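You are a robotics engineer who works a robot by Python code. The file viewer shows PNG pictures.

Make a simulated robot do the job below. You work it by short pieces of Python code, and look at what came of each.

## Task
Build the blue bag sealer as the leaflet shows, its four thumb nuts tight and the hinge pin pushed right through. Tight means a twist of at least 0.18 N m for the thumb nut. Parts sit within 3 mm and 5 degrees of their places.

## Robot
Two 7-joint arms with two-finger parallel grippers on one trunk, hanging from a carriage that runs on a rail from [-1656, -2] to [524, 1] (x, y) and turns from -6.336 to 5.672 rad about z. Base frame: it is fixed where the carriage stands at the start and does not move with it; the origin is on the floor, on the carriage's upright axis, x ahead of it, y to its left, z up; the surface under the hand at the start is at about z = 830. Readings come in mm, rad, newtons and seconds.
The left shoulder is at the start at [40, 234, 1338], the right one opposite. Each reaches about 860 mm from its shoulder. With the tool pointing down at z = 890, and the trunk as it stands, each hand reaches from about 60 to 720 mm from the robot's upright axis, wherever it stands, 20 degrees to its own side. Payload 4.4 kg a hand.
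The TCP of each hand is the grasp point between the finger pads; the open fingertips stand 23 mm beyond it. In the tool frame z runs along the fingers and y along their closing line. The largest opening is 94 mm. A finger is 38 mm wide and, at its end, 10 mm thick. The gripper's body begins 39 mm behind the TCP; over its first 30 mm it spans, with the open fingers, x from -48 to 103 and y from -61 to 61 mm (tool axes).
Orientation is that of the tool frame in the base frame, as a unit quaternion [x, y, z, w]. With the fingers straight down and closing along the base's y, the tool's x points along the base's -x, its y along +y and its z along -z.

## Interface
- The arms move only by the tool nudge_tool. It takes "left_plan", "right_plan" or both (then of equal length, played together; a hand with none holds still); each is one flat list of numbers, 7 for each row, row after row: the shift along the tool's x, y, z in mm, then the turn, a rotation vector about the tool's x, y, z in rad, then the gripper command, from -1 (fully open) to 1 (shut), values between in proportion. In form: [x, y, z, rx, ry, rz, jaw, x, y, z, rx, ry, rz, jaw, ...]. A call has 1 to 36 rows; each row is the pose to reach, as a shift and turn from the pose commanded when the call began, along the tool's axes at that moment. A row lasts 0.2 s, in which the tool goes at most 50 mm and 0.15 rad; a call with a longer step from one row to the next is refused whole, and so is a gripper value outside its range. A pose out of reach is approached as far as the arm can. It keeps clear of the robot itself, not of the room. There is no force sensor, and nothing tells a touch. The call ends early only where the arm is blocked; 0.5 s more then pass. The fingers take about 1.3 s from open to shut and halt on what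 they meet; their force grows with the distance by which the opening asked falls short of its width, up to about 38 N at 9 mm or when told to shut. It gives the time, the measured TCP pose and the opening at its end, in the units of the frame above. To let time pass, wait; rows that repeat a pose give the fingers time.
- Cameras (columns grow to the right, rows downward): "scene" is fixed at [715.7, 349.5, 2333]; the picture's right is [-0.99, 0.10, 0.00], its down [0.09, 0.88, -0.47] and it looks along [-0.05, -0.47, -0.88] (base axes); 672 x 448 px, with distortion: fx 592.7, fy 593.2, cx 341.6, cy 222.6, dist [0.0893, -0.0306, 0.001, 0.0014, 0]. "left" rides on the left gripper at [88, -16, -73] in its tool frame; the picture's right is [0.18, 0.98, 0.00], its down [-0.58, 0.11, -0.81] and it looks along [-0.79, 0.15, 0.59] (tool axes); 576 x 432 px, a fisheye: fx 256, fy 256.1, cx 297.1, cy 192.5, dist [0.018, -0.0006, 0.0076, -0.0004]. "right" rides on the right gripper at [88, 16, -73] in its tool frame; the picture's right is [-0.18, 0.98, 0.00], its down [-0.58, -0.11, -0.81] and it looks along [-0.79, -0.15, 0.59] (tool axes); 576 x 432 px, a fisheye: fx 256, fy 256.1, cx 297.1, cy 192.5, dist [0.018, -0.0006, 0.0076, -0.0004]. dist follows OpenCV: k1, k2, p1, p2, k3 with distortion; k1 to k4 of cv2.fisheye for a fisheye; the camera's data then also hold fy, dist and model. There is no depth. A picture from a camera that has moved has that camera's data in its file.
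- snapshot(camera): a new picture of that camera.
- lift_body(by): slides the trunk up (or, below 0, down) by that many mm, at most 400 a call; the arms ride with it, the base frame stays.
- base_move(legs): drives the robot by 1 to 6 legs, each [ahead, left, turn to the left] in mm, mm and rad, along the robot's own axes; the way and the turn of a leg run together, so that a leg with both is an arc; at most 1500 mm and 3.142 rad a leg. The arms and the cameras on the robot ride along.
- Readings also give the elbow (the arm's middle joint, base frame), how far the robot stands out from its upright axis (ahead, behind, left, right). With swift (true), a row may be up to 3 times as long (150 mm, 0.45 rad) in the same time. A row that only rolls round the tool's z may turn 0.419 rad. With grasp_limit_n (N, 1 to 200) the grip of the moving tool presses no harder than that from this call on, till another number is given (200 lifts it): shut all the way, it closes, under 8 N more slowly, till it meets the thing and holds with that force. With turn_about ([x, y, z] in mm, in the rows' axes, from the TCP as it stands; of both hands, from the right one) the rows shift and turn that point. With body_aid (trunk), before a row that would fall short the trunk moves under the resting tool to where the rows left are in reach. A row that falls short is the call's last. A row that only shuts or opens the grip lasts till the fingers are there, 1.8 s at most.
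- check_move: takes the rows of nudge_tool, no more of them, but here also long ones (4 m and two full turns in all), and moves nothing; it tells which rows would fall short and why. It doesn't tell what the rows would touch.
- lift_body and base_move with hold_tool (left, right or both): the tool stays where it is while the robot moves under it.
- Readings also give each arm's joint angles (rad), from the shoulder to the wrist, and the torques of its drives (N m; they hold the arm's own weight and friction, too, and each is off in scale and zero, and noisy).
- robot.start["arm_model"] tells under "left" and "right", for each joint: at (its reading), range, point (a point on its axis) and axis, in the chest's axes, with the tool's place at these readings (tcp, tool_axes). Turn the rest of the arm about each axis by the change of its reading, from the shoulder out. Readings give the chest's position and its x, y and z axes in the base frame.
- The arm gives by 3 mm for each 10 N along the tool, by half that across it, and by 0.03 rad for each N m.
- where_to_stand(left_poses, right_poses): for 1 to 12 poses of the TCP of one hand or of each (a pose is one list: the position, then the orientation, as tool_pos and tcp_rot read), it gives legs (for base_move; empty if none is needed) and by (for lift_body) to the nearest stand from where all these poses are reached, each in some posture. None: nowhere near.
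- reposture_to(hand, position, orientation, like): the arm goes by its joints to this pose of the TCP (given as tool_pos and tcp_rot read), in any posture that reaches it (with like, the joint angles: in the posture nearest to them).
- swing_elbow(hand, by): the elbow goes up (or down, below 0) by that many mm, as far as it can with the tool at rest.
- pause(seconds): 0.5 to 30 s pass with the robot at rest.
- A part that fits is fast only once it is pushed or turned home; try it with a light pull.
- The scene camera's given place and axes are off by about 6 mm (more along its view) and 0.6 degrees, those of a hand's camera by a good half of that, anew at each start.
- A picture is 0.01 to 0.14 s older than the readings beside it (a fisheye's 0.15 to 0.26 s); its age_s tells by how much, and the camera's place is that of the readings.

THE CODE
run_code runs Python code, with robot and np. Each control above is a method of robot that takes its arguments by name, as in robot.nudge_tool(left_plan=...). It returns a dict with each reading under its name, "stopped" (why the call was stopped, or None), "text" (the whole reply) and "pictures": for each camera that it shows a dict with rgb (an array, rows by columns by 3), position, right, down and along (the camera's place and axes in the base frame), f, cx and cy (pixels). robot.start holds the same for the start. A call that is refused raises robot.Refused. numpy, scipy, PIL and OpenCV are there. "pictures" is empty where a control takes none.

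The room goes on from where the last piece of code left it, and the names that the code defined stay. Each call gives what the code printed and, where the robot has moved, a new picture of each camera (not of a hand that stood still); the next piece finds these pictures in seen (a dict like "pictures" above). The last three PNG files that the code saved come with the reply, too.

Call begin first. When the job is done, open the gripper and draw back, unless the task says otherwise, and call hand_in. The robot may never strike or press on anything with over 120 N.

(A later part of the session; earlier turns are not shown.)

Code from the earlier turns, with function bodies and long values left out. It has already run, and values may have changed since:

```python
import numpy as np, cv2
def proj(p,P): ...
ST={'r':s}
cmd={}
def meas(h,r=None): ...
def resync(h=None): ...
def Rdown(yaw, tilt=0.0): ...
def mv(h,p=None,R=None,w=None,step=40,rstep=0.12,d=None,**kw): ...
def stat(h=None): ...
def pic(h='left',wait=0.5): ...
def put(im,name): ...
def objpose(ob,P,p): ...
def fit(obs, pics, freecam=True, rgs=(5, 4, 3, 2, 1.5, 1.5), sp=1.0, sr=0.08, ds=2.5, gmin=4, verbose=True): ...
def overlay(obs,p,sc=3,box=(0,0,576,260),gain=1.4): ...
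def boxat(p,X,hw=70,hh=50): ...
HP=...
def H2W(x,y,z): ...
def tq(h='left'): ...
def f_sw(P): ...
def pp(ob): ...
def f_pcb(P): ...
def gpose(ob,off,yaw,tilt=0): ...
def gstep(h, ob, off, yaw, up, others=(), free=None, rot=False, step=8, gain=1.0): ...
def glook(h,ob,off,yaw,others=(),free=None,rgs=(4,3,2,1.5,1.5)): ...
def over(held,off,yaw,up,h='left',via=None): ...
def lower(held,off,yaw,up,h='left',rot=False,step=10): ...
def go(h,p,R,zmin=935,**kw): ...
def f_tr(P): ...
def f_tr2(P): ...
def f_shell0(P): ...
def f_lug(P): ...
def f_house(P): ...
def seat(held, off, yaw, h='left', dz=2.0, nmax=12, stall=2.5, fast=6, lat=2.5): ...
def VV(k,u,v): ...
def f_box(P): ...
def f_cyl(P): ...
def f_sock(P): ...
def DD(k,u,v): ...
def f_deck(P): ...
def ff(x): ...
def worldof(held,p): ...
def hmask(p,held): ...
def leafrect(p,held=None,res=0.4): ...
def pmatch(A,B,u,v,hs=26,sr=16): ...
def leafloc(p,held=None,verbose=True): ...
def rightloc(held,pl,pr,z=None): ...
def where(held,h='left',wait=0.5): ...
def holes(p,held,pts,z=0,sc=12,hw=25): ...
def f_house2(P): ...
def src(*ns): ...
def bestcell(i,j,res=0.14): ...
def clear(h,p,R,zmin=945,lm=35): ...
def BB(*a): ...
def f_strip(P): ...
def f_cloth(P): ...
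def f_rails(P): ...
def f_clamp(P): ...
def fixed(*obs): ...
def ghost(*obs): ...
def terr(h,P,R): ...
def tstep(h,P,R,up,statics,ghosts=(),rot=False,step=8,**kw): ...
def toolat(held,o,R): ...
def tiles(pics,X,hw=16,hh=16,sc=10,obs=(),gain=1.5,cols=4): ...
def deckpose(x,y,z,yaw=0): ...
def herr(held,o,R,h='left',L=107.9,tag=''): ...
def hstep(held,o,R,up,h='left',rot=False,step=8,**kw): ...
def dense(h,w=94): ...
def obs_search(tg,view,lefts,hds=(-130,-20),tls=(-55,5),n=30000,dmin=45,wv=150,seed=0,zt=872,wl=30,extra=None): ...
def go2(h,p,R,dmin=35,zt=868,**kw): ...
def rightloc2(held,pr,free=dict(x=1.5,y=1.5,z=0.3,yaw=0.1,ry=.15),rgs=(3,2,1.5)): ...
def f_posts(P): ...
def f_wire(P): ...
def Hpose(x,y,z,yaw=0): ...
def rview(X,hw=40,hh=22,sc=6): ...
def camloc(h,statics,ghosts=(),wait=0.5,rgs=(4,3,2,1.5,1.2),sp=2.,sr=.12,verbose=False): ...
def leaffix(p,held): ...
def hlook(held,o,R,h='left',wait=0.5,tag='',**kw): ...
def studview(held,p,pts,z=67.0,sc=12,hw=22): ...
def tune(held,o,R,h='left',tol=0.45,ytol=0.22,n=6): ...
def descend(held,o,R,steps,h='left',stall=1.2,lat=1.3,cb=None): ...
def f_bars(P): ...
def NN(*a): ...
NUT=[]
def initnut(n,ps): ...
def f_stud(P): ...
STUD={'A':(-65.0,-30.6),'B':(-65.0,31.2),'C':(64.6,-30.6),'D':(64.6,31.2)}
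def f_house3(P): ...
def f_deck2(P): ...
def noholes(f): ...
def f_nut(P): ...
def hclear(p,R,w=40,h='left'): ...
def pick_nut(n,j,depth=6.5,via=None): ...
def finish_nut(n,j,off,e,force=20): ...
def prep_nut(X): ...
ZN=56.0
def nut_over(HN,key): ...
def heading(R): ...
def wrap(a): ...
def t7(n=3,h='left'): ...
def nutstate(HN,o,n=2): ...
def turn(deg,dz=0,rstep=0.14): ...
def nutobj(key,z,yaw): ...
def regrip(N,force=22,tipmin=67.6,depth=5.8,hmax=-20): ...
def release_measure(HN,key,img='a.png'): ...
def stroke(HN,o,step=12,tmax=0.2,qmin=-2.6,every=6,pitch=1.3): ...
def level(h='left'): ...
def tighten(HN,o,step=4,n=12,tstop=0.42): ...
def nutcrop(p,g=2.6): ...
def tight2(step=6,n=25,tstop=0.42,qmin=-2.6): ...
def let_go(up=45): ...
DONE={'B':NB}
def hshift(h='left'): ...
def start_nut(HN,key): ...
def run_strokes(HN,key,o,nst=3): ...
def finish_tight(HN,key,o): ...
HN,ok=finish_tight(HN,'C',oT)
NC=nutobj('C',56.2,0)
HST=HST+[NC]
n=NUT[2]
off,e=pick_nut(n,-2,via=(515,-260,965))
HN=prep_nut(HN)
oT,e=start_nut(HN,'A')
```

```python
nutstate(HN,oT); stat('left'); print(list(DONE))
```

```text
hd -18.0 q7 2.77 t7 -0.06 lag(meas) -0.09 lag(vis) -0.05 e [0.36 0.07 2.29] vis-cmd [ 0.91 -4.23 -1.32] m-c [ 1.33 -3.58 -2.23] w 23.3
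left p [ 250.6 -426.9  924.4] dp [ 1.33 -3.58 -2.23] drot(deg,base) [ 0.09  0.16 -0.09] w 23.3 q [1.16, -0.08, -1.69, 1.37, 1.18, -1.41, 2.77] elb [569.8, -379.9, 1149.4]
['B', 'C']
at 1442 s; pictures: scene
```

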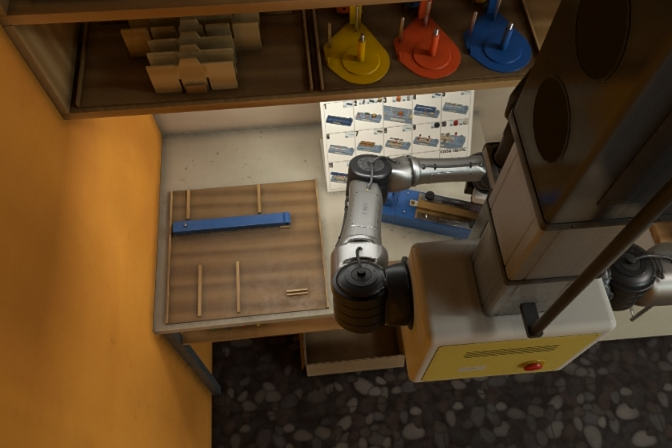

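```python
HN,NA,why=run_strokes(HN,'A',oT)
```

```text
hd -180.0 q7 -0.01 t7 -0.05 lag(meas) -0.49 lag(vis) -0.38 e [ 0.26 -0.14  2.25] vis-cmd [ 0.55 -4.42 -1.59] m-c [ 0.43 -2.98 -1.47] w 22.9
18:-0.07/0.1 36:-0.02/-0.1 54:-0.05/-0.2 72:0.01/-0.3 90:0.03/-0.2 108:-0.02/-0.1 126:-0.01/-0.4 144:0.03/-0.4 162:-0.01/-0.1 180:-0.07/0.0 198:-0.04/-0.0 216:0.04/-0.1 234:0.09/-0.2 252:-0.09/-0.0 270:0.00/-0.2 288:-0.11/-0.2 306:-0.07/-0.1
stroke 0 306 end
in hand {'x': -0.35, 'y': 0.17, 'z': -33.16, 'yaw': 177.82, 'rx': 0.0, 'ry': 0.0}
fit n=2641 med=0.34 x=-64.41(0.06) y=-30.77(0.04) z=58.22(0.06) yaw=53.11(0.85)
tool err (x,y,up) [ 0.66 -0.47  4.09] rot [-0.02  0.09 -0.16] vis-meas [ 0.91 -2.28  1.73] meas-cmd [-0.67 -1.38 -3.25]
tool err (x,y,up) [0.12 0.28 0.39] rot [-0.04  0.1  -0.16] vis-meas [-0.03 -1.1   0.33] meas-cmd [ 0.06 -2.9  -1.87]
width 24.6
{'x': -0.16, 'y': 0.08, 'z': -34.32, 'yaw': 180.13, 'rx': 0.0, 'ry': 0.0}
hd 159.9 q7 -0.35 t7 -0.08 lag(meas) -0.33 lag(vis) -0.10 e [ 0.02 -0.13  1.45] vis-cmd [ 0.54 -3.91 -1.84] m-c [-0.14 -3.1  -1.41] w 24.3
18:-0.02/-0.4 36:0.00/-0.1 54:-0.10/-0.4 72:-0.09/-0.1 90:-0.02/-0.1 108:0.02/-0.2 126:0.03/-0.3 144:-0.06/-0.5 162:-0.08/-0.2 180:-0.12/-0.4 198:-0.06/-0.2 216:-0.03/-0.3 234:-0.02/-0.4 252:-0.01/-0.3 270:-0.03/-0.2 288:-0.01/-0.2
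stroke 1 288 end
in hand {'x': -0.89, 'y': 0.09, 'z': -34.36, 'yaw': 183.21, 'rx': 0.0, 'ry': 0.0}
fit n=2577 med=0.33 x=-64.45(0.06) y=-30.79(0.04) z=57.57(0.06) yaw=57.89(0.81)
tool err (x,y,up) [ 0.19 -0.05  5.27] rot [-0.23 -0.04 -0.22] vis-meas [-0.34 -0.41  1.05] meas-cmd [ 0.46 -3.3  -2.73]
tool err (x,y,up) [-0.06 -0.43  1.53] rot [-0.22 -0.01 -0.29] vis-meas [-0.03  0.17  0.22] meas-cmd [ 0.46 -3.59 -0.89]
tool err (x,y,up) [-0.02 -0.2  -0.71] rot [-0.22 -0.08 -0.34] vis-meas [ 0.22 -1.    1.98] meas-cmd [ 0.28 -2.34 -3.51]
tool err (x,y,up) [-0.07 -0.23 -0.69] rot [-0.23 -0.07 -0.33] vis-meas [ 0.27 -0.9   1.99] meas-cmd [ 0.37 -2.33 -4.15]
tool err (x,y,up) [-0.03 -0.26  0.32] rot [-0.22 -0.04 -0.25] vis-meas [-0.04 -0.56  0.4 ] meas-cmd [ 0.81 -2.51 -2.17]
width 23.9
{'x': 0.17, 'y': 0.06, 'z': -34.08, 'yaw': 180.2, 'rx': 0.0, 'ry': 0.0}
hd 164.7 q7 -0.27 t7 -0.03 lag(meas) -0.34 lag(vis) -0.11 e [ 0.16 -0.17  1.19] vis-cmd [ 0.64 -3.2  -1.82] m-c [-0.09 -1.01 -2.01] w 23.8
18:-0.03/-0.3 36:-0.06/-0.2 54:-0.02/-0.4 72:-0.02/-0.2 90:-0.02/-0.3 108:-0.07/-0.3 126:-0.09/-0.1 144:-0.01/0.0 162:0.05/-0.2 180:-0.06/0.0 198:-0.05/-0.2 216:0.03/-0.2 234:0.02/-0.1 252:-0.03/-0.2 270:0.09/-0.4 288:-0.06/-0.2
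stroke 2 288 end
in hand {'x': 0.02, 'y': 0.43, 'z': -33.95, 'yaw': 181.41, 'rx': 0.0, 'ry': 0.0}
fit n=2687 med=0.33 x=-64.65(0.06) y=-30.76(0.04) z=57.04(0.06) yaw=55.00(0.85)
tool err (x,y,up) [-0.24  0.01  6.11] rot [-0.03  0.06  0.04] vis-meas [-0.49 -0.71  0.67] meas-cmd [ 1.11 -2.61 -1.53]
tool err (x,y,up) [-0.04 -0.03  0.15] rot [-0.09  0.08  0.03] vis-meas [-0.83 -0.96  2.41] meas-cmd [ 1.45 -2.31 -3.73]
width 22.9
{'x': 0.04, 'y': 0.12, 'z': -34.11, 'yaw': 179.96, 'rx': 0.0, 'ry': 0.0}
at 1533 s; pictures: scene, left, a.png
```

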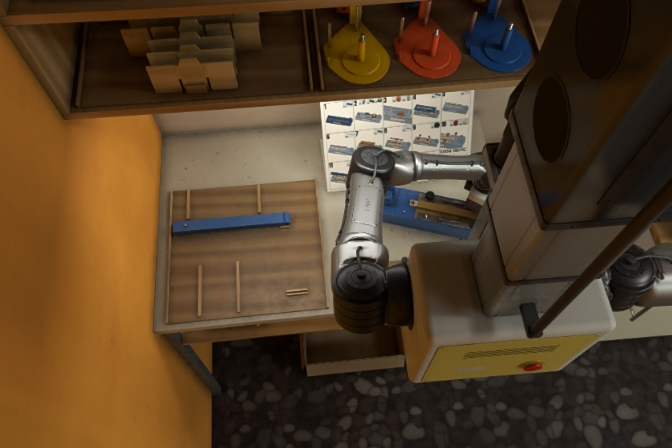

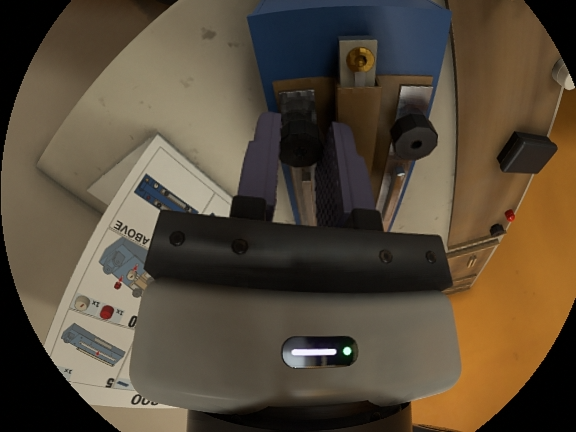

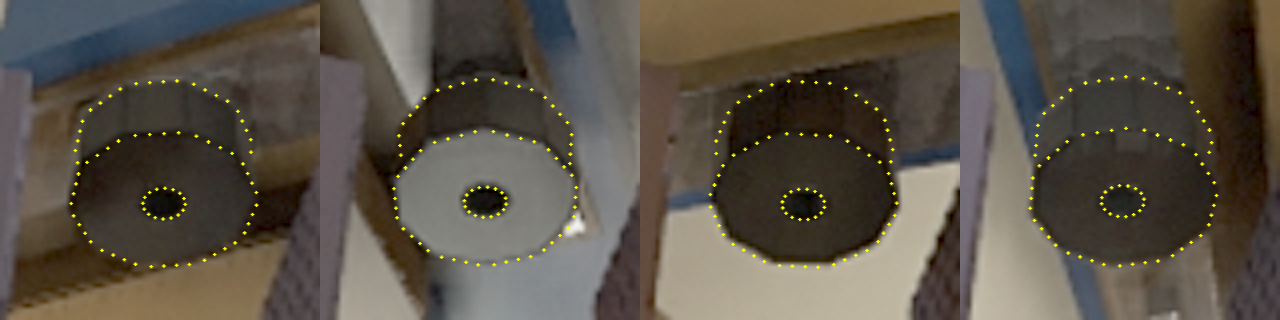

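```python
def tight3(step=5,n=60,qmin=-2.7):
    T0=[];T1=[];LG_=[]; ims=[nutcrop(pic('left',0))]; ok=False
    for i in range(n):
        if ST['r']['left_joint angles'][6]-np.radians(step)<qmin: print('end of stroke'); break
        r=turn(step,0,rstep=0.11); T0.append(tq()[6]); LG_.append(wrap(heading(meas('left')[1])-heading(cmd['left'][1])))
        p=pic('left'); T1.append(tq()[6])
        if i%5==4: ims.append(nutcrop(p))
        if T1[-1]<-0.36:
            t=t7(2); print('steady',round(t,2))
            if t<-0.36: ok=True
        if r['stopped'] or ok: break
    ims.append(nutcrop(p)); print('t0',np.round(T0,2)); print('t1',np.round(T1,2)); print('lag',np.round(LG_,2),'turned',len(T0)*step,'w',ST['r']['left_width'])
    ims=[cv2.resize(i,None,fx=.6,fy=.6,interpolation=cv2.INTER_AREA) for i in ims]
    while len(ims)%4: ims.append(ims[0]*0)
    put(np.vstack([np.hstack(ims[i:i+4]) for i in range(0,len(ims),4)]),'a.png'); return ok
def finish_tight(HN,key,o):
    tot,why=stroke(HN,o,step=9,every=16,pitch=0.6,tmax=0.26,qmin=-2.7); print('stroke',tot,why)
    if why=='stopped': return HN,False
    for s in range(2):
        N=release_measure(HN,key,'b.png'); camloc('left',HST+[N],wait=0); level()
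        HN=regrip(N,force=200,tipmin=66.2,depth=6.2)
        if tight3(): return HN,True
    return HN,False
HN,ok=finish_tight(HN,'A',oT); print(ok); nutstate(HN,oT)
```

```text
hd 179.8 q7 -0.00 t7 0.16 lag(meas) -0.28 lag(vis) -0.15 e [ 0.22 -0.09  0.67] vis-cmd [ 0.94 -3.24 -1.29] m-c [ 0.05 -2.31 -2.69] w 22.8
hd 35.8 q7 -2.51 t7 -0.17 lag(meas) -0.30 lag(vis) -0.12 e [ 0.37 -0.69  0.51] vis-cmd [ 0.8  -3.82 -1.21] m-c [ 1.25 -0.31 -2.95] w 22.7
9:-0.08/-0.3 18:-0.14/-0.2 27:0.01/-0.2 36:-0.20/-0.4 45:-0.02/-0.2 54:0.03/-0.1 63:-0.08/-0.3 72:-0.09/-0.4 81:0.09/-0.3 90:-0.06/0.1 99:-0.06/-0.2 108:0.00/0.2 117:-0.10/-0.2 126:0.03/-0.3 135:-0.15/0.0 144:0.01/-0.3 153:-0.01/-0.2 162:0.04/-0.4 171:0.02/-0.3 180:-0.03/-0.4 189:-0.01/-0.5 198:-0.05/-0.1 207:0.07/-0.2 216:-0.17/-0.0 225:-0.17/0.3 234:-0.19/0.0 243:-0.12/0.1 252:-0.27/0.1 chk-0.08 261:-0.08/0.3 270:-0.23/0.1 279:-0.20/0.1 288:-0.23/-0.1 297:-0.16/0.2
stroke 297 end
in hand {'x': -0.32, 'y': 0.11, 'z': -34.0, 'yaw': 183.28, 'rx': 0.0, 'ry': 0.0}
fit n=2425 med=0.32 x=-64.32(0.06) y=-30.86(0.04) z=56.38(0.06) yaw=51.24(0.83)
tool err (x,y,up) [-0.07  0.38  6.1 ] rot [-0.03  0.13 -0.14] vis-meas [-0.1  -1.51  0.62] meas-cmd [ 0.75 -2.31 -1.14]
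tool err (x,y,up) [ 0.08 -0.25  0.97] rot [-0.07  0.09 -0.19] vis-meas [-0.   -1.53  1.59] meas-cmd [ 0.8  -1.97 -1.75]
tool err (x,y,up) [-0.03 -0.17 -0.31] rot [-0.06  0.08 -0.2 ] vis-meas [-0.87 -0.56  0.81] meas-cmd [ 1.78 -2.89 -1.38]
width 24.2
{'x': 0.01, 'y': 0.07, 'z': -33.57, 'yaw': 180.16, 'rx': 0.0, 'ry': 0.0}
steady -0.18
steady -0.1
steady -0.3
steady -0.4
t0 [-0.24 -0.2  -0.11 -0.19 -0.11 -0.26 -0.26 -0.34 -0.2  -0.31 -0.35 -0.2  -0.39 -0.35 -0.23 -0.23 -0.22 -0.16 -0.13 -0.29 -0.29 -0.39 -0.42 -0.29 -0.37 -0.46
 -0.3  -0.41 -0.5  -0.41 -0.44 -0.16 -0.49 -0.44 -0.56 -0.54 -0.57 -0.57 -0.47 -0.52 -0.39 -0.67 -0.59 -0.31 -0.38 -0.3  -0.16 -0.13 -0.1  -0.41]
t1 [-0.18 -0.07 -0.29 -0.23 -0.1  -0.07 -0.14 -0.25 -0.24 -0.14 -0.07 -0.08 -0.25 -0.14 -0.28 -0.25 -0.15  0.05 -0.07 -0.22 -0.2  -0.21 -0.09 -0.31 -0.21 -0.23
 -0.16 -0.16 -0.2  -0.28 -0.29 -0.28 -0.12 -0.39 -0.35 -0.37 -0.29 -0.35 -0.27 -0.33 -0.25 -0.33 -0.23 -0.37 -0.14 -0.06 -0.11 -0.07 -0.09 -0.49]
lag [ 0.37  0.38  0.51  0.34  0.25  0.29  0.45  0.15  0.36  0.41  0.55  0.43  0.55  0.55  0.43  0.44  0.21 -0.02 -0.15  0.53  0.31  0.67  0.69  0.66  0.44  0.71
  0.77  0.73  0.57  0.52  0.56  0.23  0.69  1.1   0.99  0.88  0.88  0.9   1.08  0.85  1.07  0.96  0.87  0.48  0.6   0.09  0.47  0.11 -0.03  0.96] turned 250 w 22.8
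True
hd 70.1 q7 -1.90 t7 -0.53 lag(meas) 0.71 lag(vis) 0.91 e [-0.   -2.19  0.61] vis-cmd [ 0.12 -5.34 -0.28] m-c [-0.32 -2.89 -0.78] w 22.8
at 1633 s; pictures: scene, left, b.png, a.png
```

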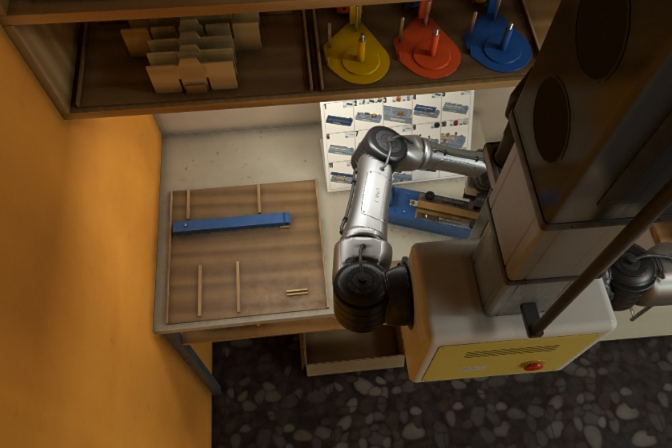

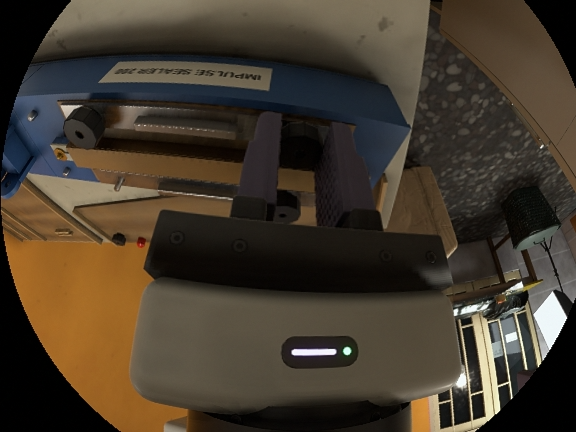

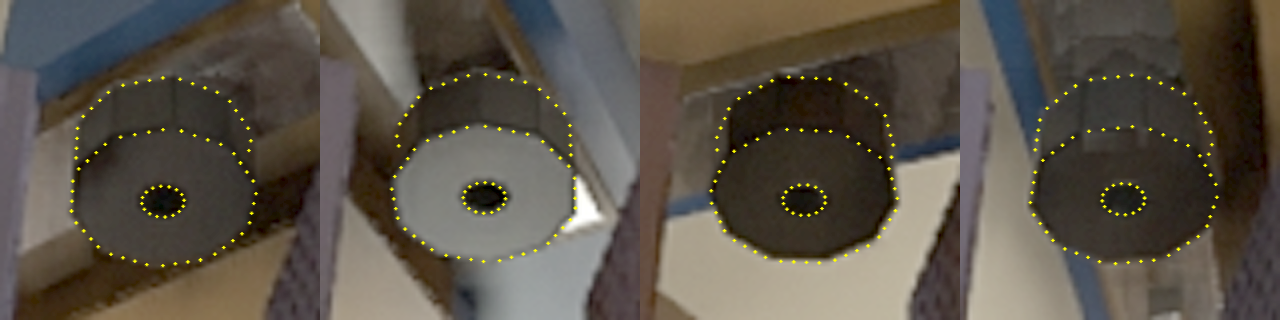

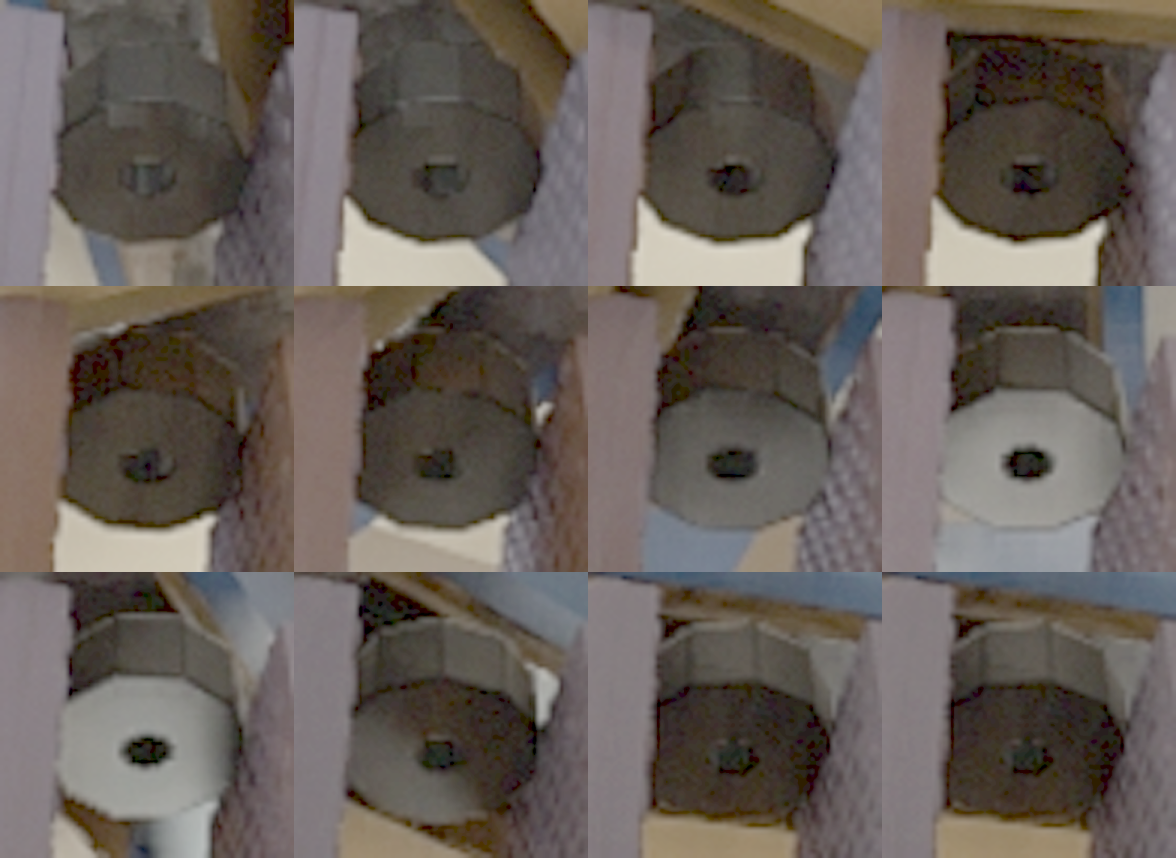

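```python
let_go(); NA=nutobj('A',56.1,0); NA['use']=False; DONE['A']=NA; HST=HST+[NA]; hshift()
turn(-100,rstep=0.3); turn(-110,rstep=0.3); stat('left'); hshift()
resync('left'); go('left',(450,-350,1015),Rdown(-70),zmin=900); stat('left'); resync('left')
n=NUT[3]; off,e=pick_nut(n,-2,via=(590,-240,970))
H0,HN=finish_nut(n,-2,off,e,force=25)
```

```text
vis-kin [-0.64 -2.64  1.28] [0.2  0.34 0.27]
left p [ 250.  -428.5  968.9] dp [ 0.98 -4.19 -0.48] drot(deg,base) [0.31 0.34 0.09] w 38.1 q [1.41, -0.1, -1.89, 1.44, 1.44, -1.25, 1.78] elb [555.6, -402.3, 1236.1]
vis-kin [ 0.23 -0.8  -0.23] [-0.1   0.12  0.15]
left p [ 449.2 -347.5 1013.4] dp [-0.8  2.5 -1.6] drot(deg,base) [-0.03  0.16 -0.05] w 38.1 q [1.56, 0.42, -1.97, 2.2, 1.32, -1.25, 2.18] elb [754.2, -396.4, 1288.7]
no reach left hand would fall short: row 5 (row 5: joint 4 at its end (1 is at the shoulder); short by 32.0 mm and 0.052 rad; the last pose is in reach with the trunk moved by 50.0 mm; with body_aid the robot looks for a place from which the rows are in reach)
Traceback (most recent call last):
  File "code164", line 5, in <module>
    n=NUT[3]; off,e=pick_nut(n,-2,via=(590,-240,970))
                    ~~~~~~~~^^^^^^^^^^^^^^^^^^^^^^^^^
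  File "code140", line 5, in pick_nut
    if via is not None: go('left',via,R,zmin=870)
                        ~~^^^^^^^^^^^^^^^^^^^^^^^
  File "code44", line 3, in go
    if not goto(h,p,R,zmin,**kw): raise Exception('not moved')
                                  ^^^^^^^^^^^^^^^^^^^^^^^^^^^^
Exception: not moved
at 1643 s; pictures: scene, left
```

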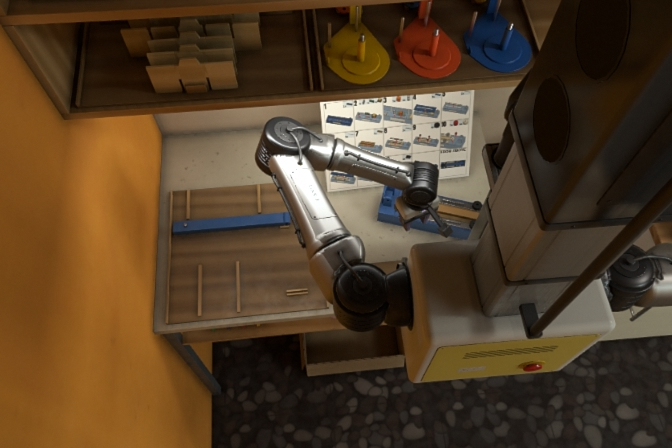

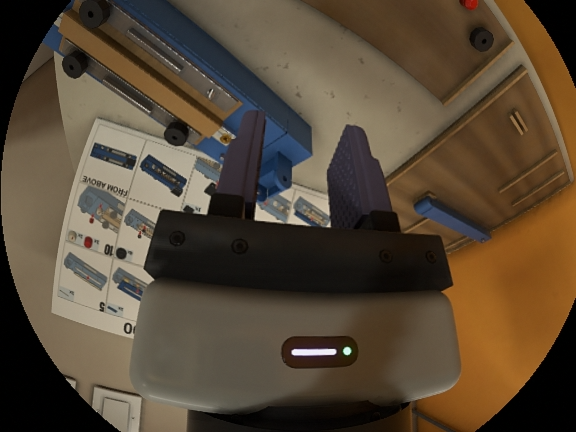

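```python
R=gpose(n,(0,0,0),-72)[1]
go('left',(560,-320,985),R,zmin=930)
off,e=pick_nut(n,-2,via=(592,-275,930)); stat('left')
H0,HN=finish_nut(n,-2,off,e,force=25)
```

```text
tool err (x,y,up) [-1.4  1.5 44.8] rot [-0.15 -0.07 -0.87] obj [594.86, -223.44, 835.64, 18.34, 0.0, 0.0] m-c [-0.23 -0.94  2.83]
tool err (x,y,up) [-0.83 -0.85 20.81] rot [-0.19 -0.04  0.45] obj [594.0, -224.84, 835.51, 17.94, 0.0, 0.0] m-c [ 0.09 -2.51  1.51]
tool err (x,y,up) [ 0.51  0.64 11.26] rot [-0.22 -0.01 -0.12] obj [594.55, -224.14, 835.6, 18.51, 0.0, 0.0] m-c [-0.18 -1.78  1.87]
tool err (x,y,up) [ 0.87 -0.58  2.97] rot [-0.2  -0.01 -0.1 ] obj [594.39, -223.97, 835.47, 18.54, 0.0, 0.0] m-c [-0.4  -0.56  0.7 ]
left p [ 595.7 -222.5  871.4] dp [ 0.97 -0.14  0.37] drot(deg,base) [-0.41 -0.07 -0.01] w 40.2 q [1.06, 0.86, -2.11, 2.37, 0.62, -1.26, 2.41] elb [893.9, -266.7, 1158.9]
tool err (x,y,up) [ 0.7  -0.53 -0.1 ] rot [-0.22 -0.05 -0.51] obj [594.63, -223.59, 835.36, 18.95, 0.0, 0.0] m-c [-0.1  -0.34  0.49]
width 24.2
at grip {'x': -0.54, 'y': 0.08, 'z': -33.24, 'yaw': -107.26, 'rx': 0.23, 'ry': -0.02}
fit n=71 med=0.18 x=-0.79(0.46) y=0.08(0.21) z=-33.50(0.45) yaw=-107.72(1.39) rx=-0.20(0.49) ry=0.70(0.68)
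at 1657 s; pictures: scene, left, a.png
```

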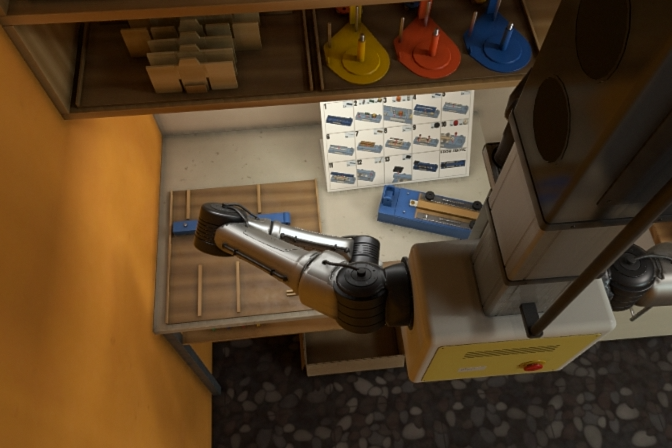

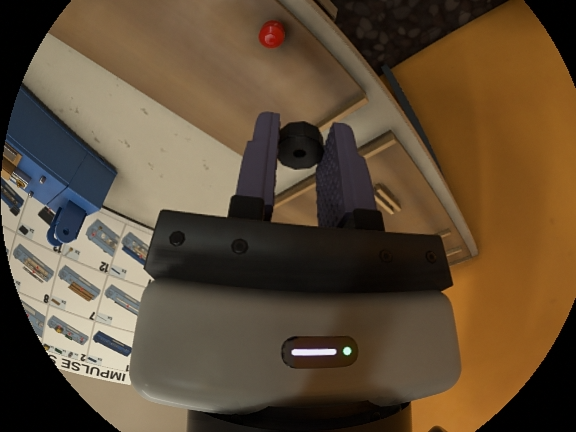

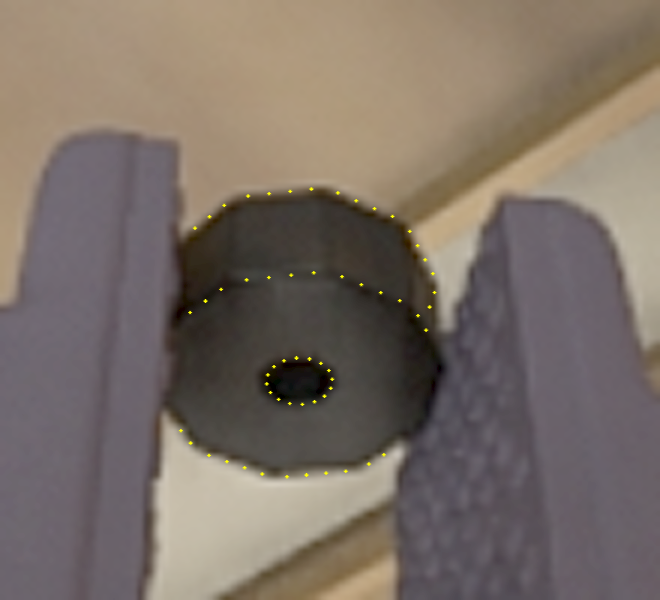

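```python
HN=prep_nut(HN); STUD['D']=(64.7,31.3)
go('left',(560,-320,965),cmd['left'][1],zmin=870)
oT,e=start_nut(HN,'D')
```

```text
pos [-0.37  0.1  44.29] rot [0.1  0.05 0.04] y at -/+ end [0.1 0.1] vis-cmd [-0.31  0.15 -0.71] w 24.2
to28 pos [ 1.61 -0.89 29.95] rot [-0.41 -0.01  0.05] y at -/+ end [-0.89 -0.89] vis-cmd [ 1.02 -0.96  1.23] w 24.2
to16 pos [-1.35 -1.05 16.34] rot [-0.4  -0.1   0.12] y at -/+ end [-1.05 -1.05] vis-cmd [-0.57 -1.31  1.57] w 24.2
vis-kin [ 0.28 -1.21  0.61] [0.58 0.72 0.02]
 pos [-1.35 -1.05 16.34] rot [-0.4  -0.1   0.12] y at -/+ end [-1.05 -1.05] vis-cmd [-0.57 -1.31  1.57] w 24.2
t pos [-0.2  -0.74 16.2 ] rot [-0.37 -0.07  0.15] y at -/+ end [-0.74 -0.74] vis-cmd [-0.5  -1.79  1.43] w 24.2
t pos [-0.4   0.27 16.26] rot [-0.33 -0.05  0.09] y at -/+ end [0.27 0.27] vis-cmd [-0.67 -1.25  1.49] w 24.2
t pos [-0.29  0.22 16.19] rot [-0.34 -0.06  0.11] y at -/+ end [0.22 0.22] vis-cmd [-0.79 -1.05  1.42] w 24.2
 pos [-0.29  0.22 16.19] rot [-0.34 -0.06  0.11] y at -/+ end [0.22 0.22] vis-cmd [-0.79 -1.05  1.42] w 24.2
d pos [-0.02 -0.11 13.74] rot [-0.36 -0.04  0.17] y at -/+ end [-0.11 -0.11] vis-cmd [-0.63 -1.45  1.97] w 24.2
d pos [-0.01 -0.26 11.3 ] rot [-0.32  0.04  0.19] y at -/+ end [-0.26 -0.26] vis-cmd [-0.62 -1.62  1.54] w 24.2
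d pos [ 0.03 -0.14  9.24] rot [-0.32 -0.05  0.21] y at -/+ end [-0.14 -0.14] vis-cmd [-0.6  -1.51  1.47] w 24.2
d pos [ 0.55 -0.17  6.97] rot [-0.36  0.08  0.21] y at -/+ end [-0.17 -0.17] vis-cmd [-0.03 -1.69  1.21] w 24.2
d pos [0.1  0.   4.64] rot [-0.35  0.05  0.23] y at -/+ end [0. 0.] vis-cmd [-0.42 -1.4   0.88] w 24.2
d pos [-0.05  0.28  3.16] rot [-0.25  0.06  0.24] y at -/+ end [0.28 0.28] vis-cmd [-0.49 -1.15  0.9 ] w 24.2
d pos [-0.17  0.26  3.2 ] rot [-0.25 -0.01  0.21] y at -/+ end [0.26 0.26] vis-cmd [-0.65 -1.12  1.93] w 24.2
d pos [-0.16  0.27  3.23] rot [-0.24  0.    0.21] y at -/+ end [0.27 0.27] vis-cmd [-0.64 -1.12  2.76] w 24.2
d pos [-0.19  0.25  3.23] rot [-0.24 -0.    0.2 ] y at -/+ end [0.25 0.25] vis-cmd [-0.67 -1.12  3.56] w 24.2
lag 2.14
at 1676 s; pictures: scene, left, a.png
```

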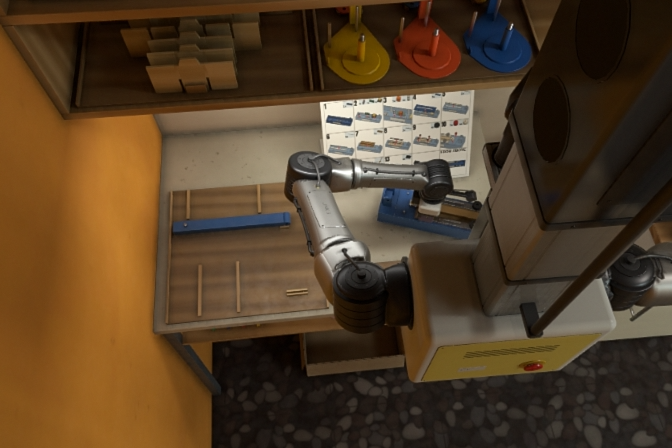

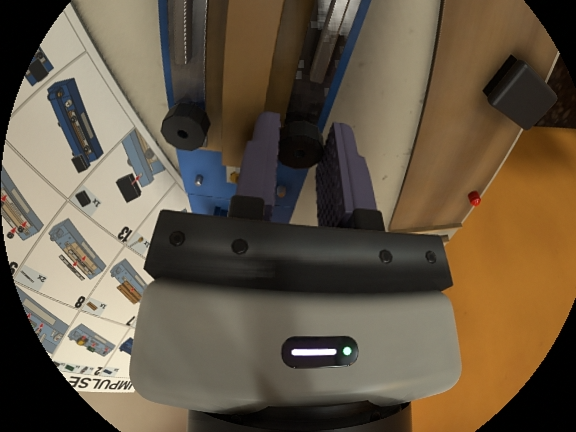

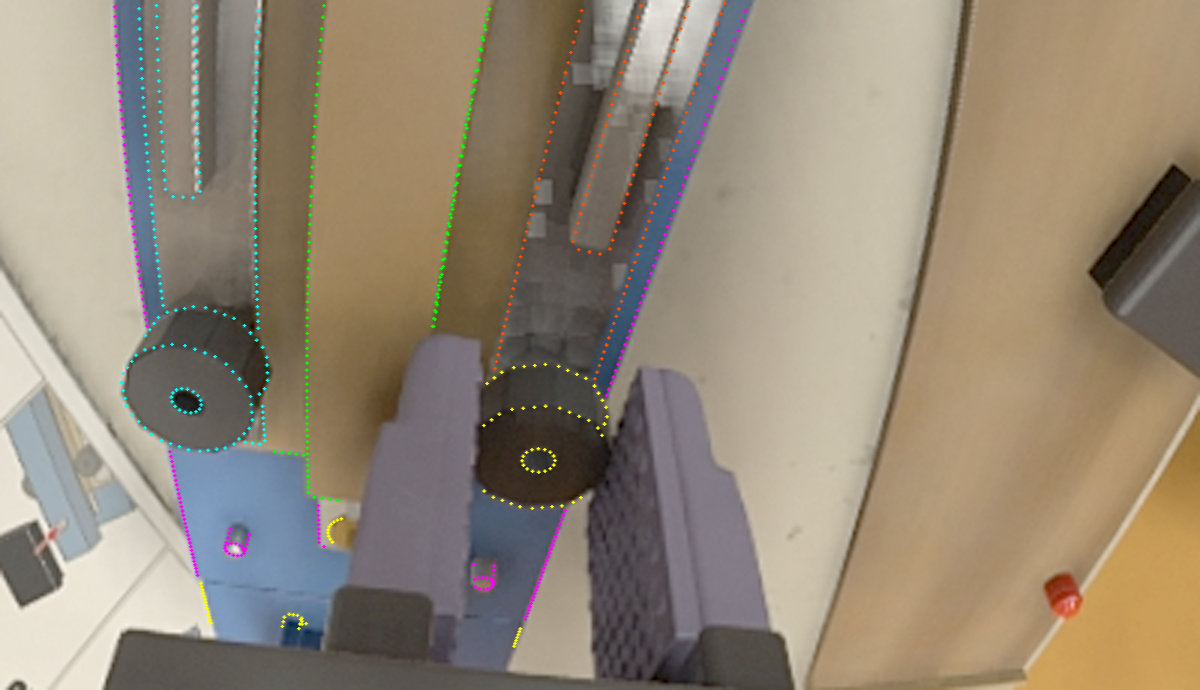

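```python
mv('left',d=[0,0,0.5])
HN,ND,why=run_strokes(HN,'D',oT)
```

```text
hd 180.0 q7 0.10 t7 0.00 lag(meas) -0.08 lag(vis) 0.17 e [-0.25 -0.9   1.15] vis-cmd [ 0.17 -2.74  0.75] m-c [ 1.54 -1.65  0.57] w 24.3
hd 18.0 q7 -2.68 t7 0.00 lag(meas) 0.10 lag(vis) -0.06 e [0.72 0.19 1.56] vis-cmd [ 0.1  -2.04  1.52] m-c [-0.46 -0.45  1.33] w 23.6
18:-0.01/-0.1 36:-0.02/0.0 54:-0.04/0.0 72:-0.01/-0.2 90:-0.06/0.1 108:-0.01/-0.1 126:-0.01/-0.1 144:-0.02/-0.0 162:-0.10/0.0 180:0.07/0.2 198:-0.10/0.3 216:-0.06/0.0 234:-0.04/0.2 252:-0.04/0.0 270:0.00/-0.1 288:-0.10/-0.1 306:-0.09/0.1 324:-0.05/0.1
stroke 0 324 end
in hand {'x': -1.12, 'y': 0.29, 'z': -33.82, 'yaw': 186.95, 'rx': 0.0, 'ry': 0.0}
fit n=2756 med=0.34 x=64.79(0.06) y=31.58(0.04) z=57.97(0.06) yaw=43.69(0.75)
tool err (x,y,up) [-0.65  0.44  4.23] rot [ 0.1  -0.13  0.22] vis-meas [ 0.06 -0.86 -0.69] meas-cmd [ 0.34 -1.55  2.13]
tool err (x,y,up) [-0.09  0.08  0.75] rot [ 0.07 -0.17  0.15] vis-meas [-1.05  0.09 -0.06] meas-cmd [ 1.43 -2.43  1.84]
tool err (x,y,up) [ 0.07  0.08 -0.04] rot [ 0.03 -0.06  0.11] vis-meas [-1.56 -1.19  0.55] meas-cmd [ 1.84 -1.12  1.12]
width 24.6
{'x': 0.32, 'y': -0.04, 'z': -33.23, 'yaw': 179.86, 'rx': 0.0, 'ry': 0.0}
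hd 150.5 q7 -0.41 t7 0.01 lag(meas) -0.07 lag(vis) 0.19 e [-0.05 -0.16  1.45] vis-cmd [-0.15 -2.42  0.98] m-c [ 0.44 -0.92  0.58] w 24.0
18:-0.04/0.1 36:0.07/0.1 54:0.02/-0.1 72:0.06/-0.1 90:0.01/0.0 108:-0.01/-0.0 126:-0.07/0.1 144:-0.04/-0.1 162:-0.04/0.0 180:-0.10/0.2 198:-0.02/-0.0 216:-0.02/-0.2 234:-0.02/-0.1 252:-0.11/-0.0 270:0.00/0.0 288:0.00/0.2
stroke 1 288 end
in hand {'x': -0.15, 'y': 0.27, 'z': -33.66, 'yaw': 180.02, 'rx': 0.0, 'ry': 0.0}
fit n=2850 med=0.34 x=64.69(0.06) y=31.59(0.04) z=57.35(0.06) yaw=43.48(0.77)
tool err (x,y,up) [1.35 0.6  5.82] rot [-0.07 -0.01  0.22] vis-meas [-1.6   0.45 -0.21] meas-cmd [ 0.54 -2.12  2.76]
tool err (x,y,up) [-0.2  -0.56  1.02] rot [-0.01 -0.26  0.13] vis-meas [-0.8  -0.53  0.09] meas-cmd [ 0.62 -1.07  2.89]
tool err (x,y,up) [ 0.33  0.1  -0.17] rot [-0.04 -0.25  0.14] vis-meas [-0.44 -0.57  0.8 ] meas-cmd [-0.17 -0.91  1.91]
width 23.5
{'x': 0.2, 'y': -0.02, 'z': -33.16, 'yaw': 179.86, 'rx': 0.0, 'ry': 0.0}
hd 150.3 q7 -0.41 t7 -0.03 lag(meas) -0.22 lag(vis) 0.10 e [-0.09 -0.08  0.85] vis-cmd [-0.52 -1.74  2.1 ] m-c [-0.47 -0.51  1.77] w 22.9
18:-0.06/-0.1 36:0.05/-0.2 54:-0.03/-0.2 72:0.09/-0.2 90:-0.02/-0.0 108:-0.04/0.0 126:-0.07/0.2 144:0.05/-0.4 162:-0.07/-0.1 180:0.04/-0.2 198:-0.14/0.0 216:0.02/0.0 234:-0.10/0.1 252:-0.09/-0.1 270:-0.03/-0.1 288:-0.05/-0.1
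stroke 2 288 end
in hand {'x': -0.08, 'y': 0.32, 'z': -33.54, 'yaw': 182.95, 'rx': 0.0, 'ry': 0.0}
fit n=2821 med=0.33 x=64.68(0.06) y=31.51(0.04) z=56.68(0.06) yaw=47.21(0.76)
tool err (x,y,up) [-0.21 -0.55  5.19] rot [-0.05  0.07  0.23] vis-meas [-0.25 -0.86  1.61] meas-cmd [ 0.43 -0.61  1.65]
tool err (x,y,up) [-0.54  0.03  0.13] rot [-0.05 -0.12  0.2 ] vis-meas [-1.01 -0.31  0.65] meas-cmd [ 1.43 -1.62  2.22]
width 24.6
{'x': 0.82, 'y': 0.11, 'z': -34.16, 'yaw': 179.75, 'rx': 0.0, 'ry': 0.0}
at 1769 s; pictures: scene, left, a.png
```

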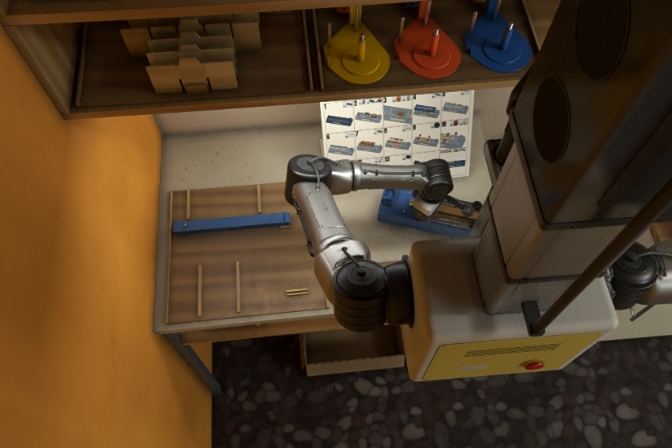

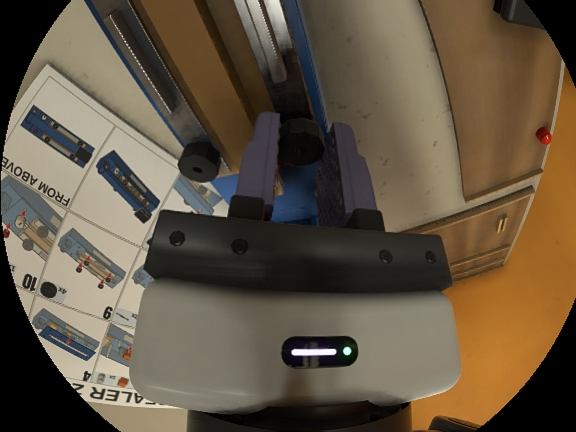

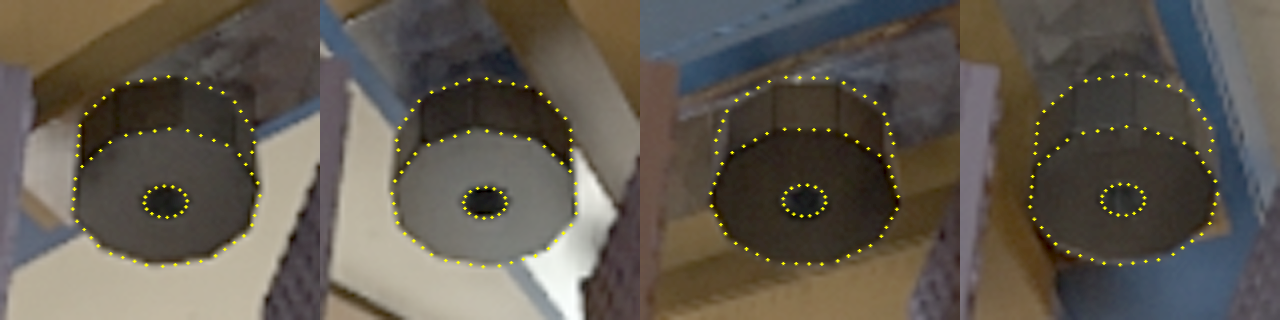

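```python
oT=H2W(*STUD['D'],ZN)
HN,ok=finish_tight(HN,'D',oT); print(ok); nutstate(HN,oT); stat(); print({k:v for k,v in ST['r'].items() if 'chest' in k})
```

```text
hd 172.0 q7 -0.04 t7 -0.03 lag(meas) 0.04 lag(vis) 0.35 e [0.2  0.08 0.73] vis-cmd [-0.53 -1.48  3.17] m-c [ 0.03 -0.02  3.46] w 24.6
hd 28.0 q7 -2.51 t7 -0.08 lag(meas) -0.03 lag(vis) -0.02 e [ 0.29 -0.54  0.23] vis-cmd [ 0.65 -1.67  2.91] m-c [ 1.33 -0.62  2.2 ] w 24.6
9:0.00/-0.2 18:0.04/-0.1 27:0.01/-0.1 36:-0.03/0.3 45:-0.07/-0.1 54:-0.03/-0.1 63:-0.03/-0.1 72:0.02/0.3 81:-0.07/-0.0 90:-0.03/0.3 99:-0.02/-0.2 108:-0.05/-0.3 117:0.04/-0.2 126:-0.04/0.3 135:0.00/0.1 144:0.05/-0.1 153:0.07/-0.2 162:-0.04/0.3 171:-0.03/0.0 180:-0.04/0.3 189:-0.14/0.4 198:-0.09/0.3 207:-0.15/0.5 216:-0.08/0.3 225:-0.16/0.1 234:-0.14/0.4 243:-0.19/0.5 252:-0.16/0.4 261:-0.10/0.1 270:-0.08/0.7 279:-0.33/0.7 chk-0.07 288:-0.33/0.4 chk-0.07 297:-0.14/0.3
stroke 297 end
in hand {'x': 0.0, 'y': 0.27, 'z': -34.56, 'yaw': 181.42, 'rx': 0.0, 'ry': 0.0}
fit n=2742 med=0.35 x=64.63(0.06) y=31.54(0.04) z=56.19(0.06) yaw=39.57(0.76)
tool err (x,y,up) [0.65 0.59 6.23] rot [-0.01 -0.24  0.48] vis-meas [-1.39 -0.03  1.25] meas-cmd [ 0.53 -1.32  2.72]
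tool err (x,y,up) [-0.01 -0.35  0.34] rot [ 0.08 -0.3   0.54] vis-meas [-0.53 -1.26  0.96] meas-cmd [0.18 0.09 2.72]
width 23.2
{'x': 0.17, 'y': 0.03, 'z': -34.59, 'yaw': 179.45, 'rx': 0.0, 'ry': 0.0}
steady -0.16
steady -0.42
t0 [-0.17 -0.18 -0.38 -0.38 -0.18 -0.39 -0.31 -0.28 -0.4  -0.35 -0.39 -0.32 -0.2  -0.37 -0.31 -0.36 -0.44 -0.35 -0.43 -0.56 -0.34 -0.4  -0.44 -0.4  -0.43 -0.48
 -0.39 -0.53 -0.41 -0.36 -0.24 -0.24 -0.25 -0.22 -0.03 -0.27 -0.56 -0.52 -0.45 -0.44]
t1 [-0.15 -0.17 -0.15 -0.21 -0.1  -0.19 -0.13 -0.27 -0.2  -0.13 -0.26 -0.18 -0.19 -0.19 -0.2  -0.16 -0.19 -0.28 -0.28 -0.23 -0.34 -0.23 -0.21 -0.21 -0.35 -0.4
 -0.21 -0.29 -0.28 -0.31 -0.14 -0.24 -0.09 -0.07  0.   -0.24 -0.21 -0.29 -0.36 -0.49]
lag [0.4  0.52 0.68 0.73 0.66 0.85 0.74 0.95 0.6  0.89 0.92 0.67 0.87 0.94 0.6  1.04 0.65 1.01 1.04 1.04 0.84 0.94 0.85 1.01 0.96 1.26 1.22 1.16 0.97 0.98 0.48
 0.39 0.6  0.28 0.09 0.68 0.81 1.35 1.1  1.14] turned 200 w 23.6
True
hd 108.4 q7 -1.12 t7 -0.29 lag(meas) 0.41 lag(vis) 0.73 e [ 1.18 -1.   -0.05] vis-cmd [ 0.06 -2.64  3.67] m-c [ 0.58 -1.11  2.92] w 23.6
left p [ 393.3 -411.   923.7] dp [ 0.58 -1.11  2.92] drot(deg,base) [-0.06 -0.08  0.41] w 23.6 q [1.51, 0.17, -2.17, 1.77, 1.36, -1.0, -1.12] elb [662.9, -412.5, 1269.2]
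right p [  11.  -295.9 1074.6] dp [ 1.  -0.9 -0.4] drot(deg,base) [-0.07 -0.22  0.56] w 93.6 q [1.46, 1.59, -1.74, 2.44, -1.82, 1.34, -2.45] elb [-214.4, -56.0, 1302.0]
{'chest position': [394.8, 1.0, 1310.7], 'chest axes': [[-0.0074, -1.0, 0.0], [1.0, -0.0074, 0.0], [0.0, 0.0, 1.0]]}
at 1856 s; pictures: scene, left, b.png, a.png
```

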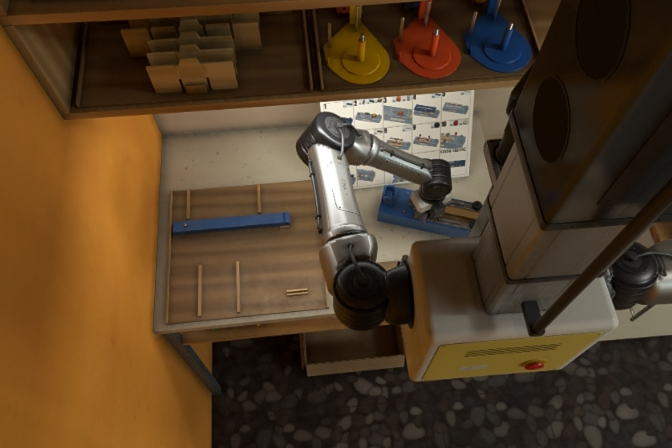

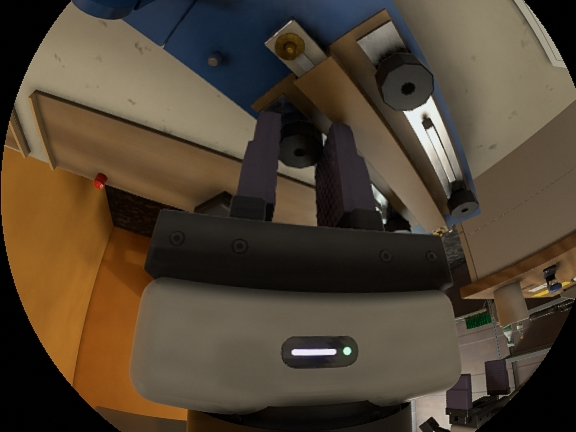

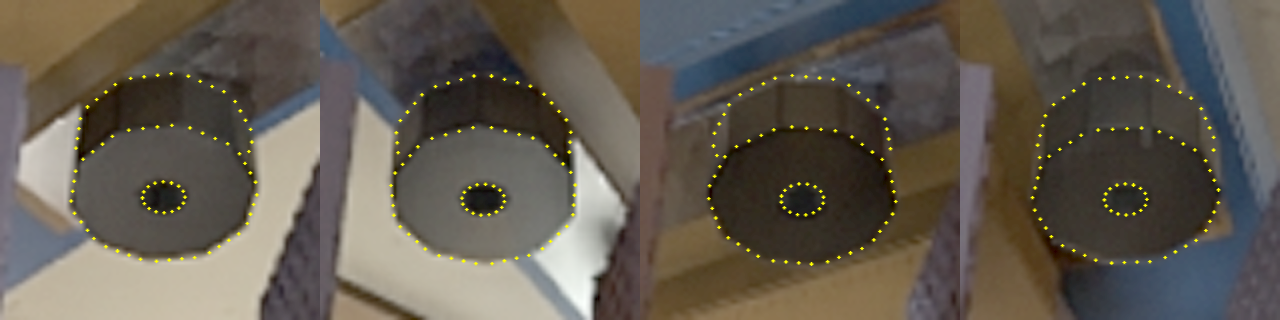

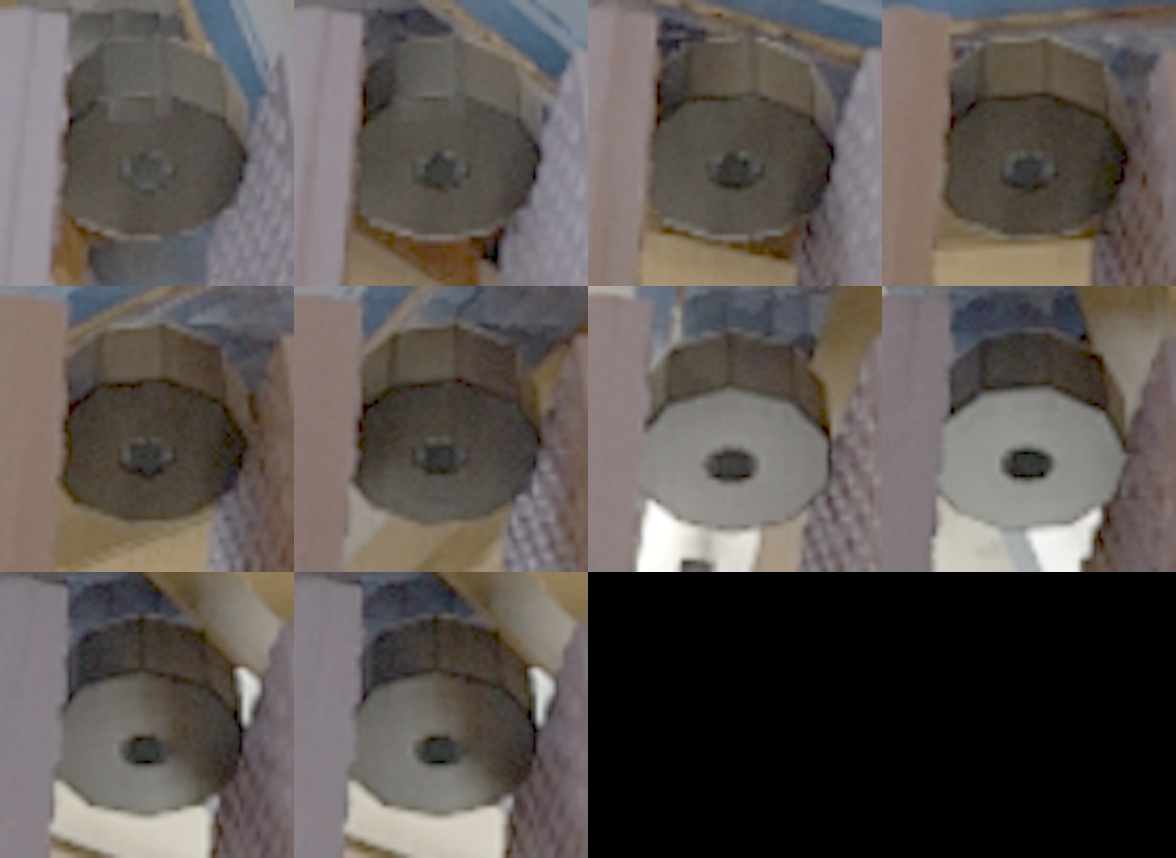

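```python
let_go(); ND=nutobj('D',56.0,0); ND['use']=False; DONE['D']=ND; HST=HST+[ND]
turn(-100,rstep=0.3); turn(-105,rstep=0.3); hshift()
def findnut(key):
    N=DONE[key]; others=[o for o in HST if o is not N]
    P=H2W(*STUD[key],72+24+22); go('left',P,Rdown(-40),zmin=915)
    PS=[camloc('left',HST)]; go('left',P,Rdown(-120),zmin=915); PS.append(camloc('left',HST)); go('left',P-[0,0,12],Rdown(-40),zmin=912); PS.append(camloc('left',HST))
    best=None
    for yaw in range(0,36,6):
        X=nutobj(key,56.1,yaw); X['free']=dict(x=.5,y=.5,z=.5,yaw=3); fit([X],PS,freecam=False,rgs=(2,1.5),verbose=False); sc=0
        for p in PS:
            o,R=objpose(X,X['P'],p); g=p['rgb'].astype(np.float32).mean(2); gx=np.hypot(cv2.Sobel(g,cv2.CV_32F,1,0),cv2.Sobel(g,cv2.CV_32F,0,1))
            V_=np.array([(12.6*np.cos(a),12.6*np.sin(a),15.8) for a in np.radians(np.arange(11)*36.)]); Q=np.vstack([V_[:-1]*(1-t)+V_[1:]*t for t in np.arange(0,1,.2)])
            uv=proj(p,o+Q@R.T).astype(np.float32); sc+=cv2.remap(gx,uv[None,:,0],uv[None,:,1],cv2.INTER_LINEAR).mean()
        if best is None or sc>best[0]: best=(sc,X)
    X=best[1]; X['free']={}; print(key,pp(X)); put(np.hstack([overlay([X],p,5,boxat(p,H2W(*STUD[key],65),36,36),2.0) for p in PS]),'b.png'); return X,others
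ALL=HST
X,HST=findnut('C'); level(); HN=regrip(X,force=200,tipmin=66.2,depth=6.2)
for i in range(4):
    turn(3,0,rstep=0.11); t0=tq()[6]; lg=wrap(heading(meas('left')[1])-heading(cmd['left'][1])); t1=t7(1); print(round(t0,2),round(t1,2),round(lg,2))
    if t0<-0.5: break
let_go(30); HST=ALL
```

```text
vis-kin [-1.08 -1.42  3.29] [ 1.42  0.36 -0.  ]
C {'x': 64.49, 'y': -30.23, 'z': 56.6, 'yaw': 16.13, 'rx': 0.0, 'ry': 0.0}
tool err (x,y,up) [-1.86  1.29 20.55] rot [-0.13 -0.13  0.03] vis-meas [ 0.8  -0.65  0.37] meas-cmd [-0.14 -1.27  4.38]
tool err (x,y,up) [-0.8  -0.31  1.33] rot [-0.08 -0.24  0.03] vis-meas [-1.22 -0.14  1.45] meas-cmd [ 2.54 -1.51  2.58]
tool err (x,y,up) [ 0.31 -0.63  0.28] rot [ 0.   -0.27  0.01] vis-meas [-0.78 -0.39  1.8 ] meas-cmd [ 2.05 -0.5   2.37]
tool err (x,y,up) [-0.12  0.19  0.25] rot [-0.01 -0.17  0.09] vis-meas [-0.76 -0.9   0.18] meas-cmd [ 1.96 -0.39  4.22]
width 23.8
{'x': 0.0, 'y': 0.19, 'z': -33.9, 'yaw': 179.9, 'rx': 0.0, 'ry': 0.0}
-0.1 -0.13 0.82
-0.21 -0.05 0.63
-0.17 -0.13 0.24
-0.19 -0.19 0.62
at 1886 s; pictures: scene, left, b.png
```

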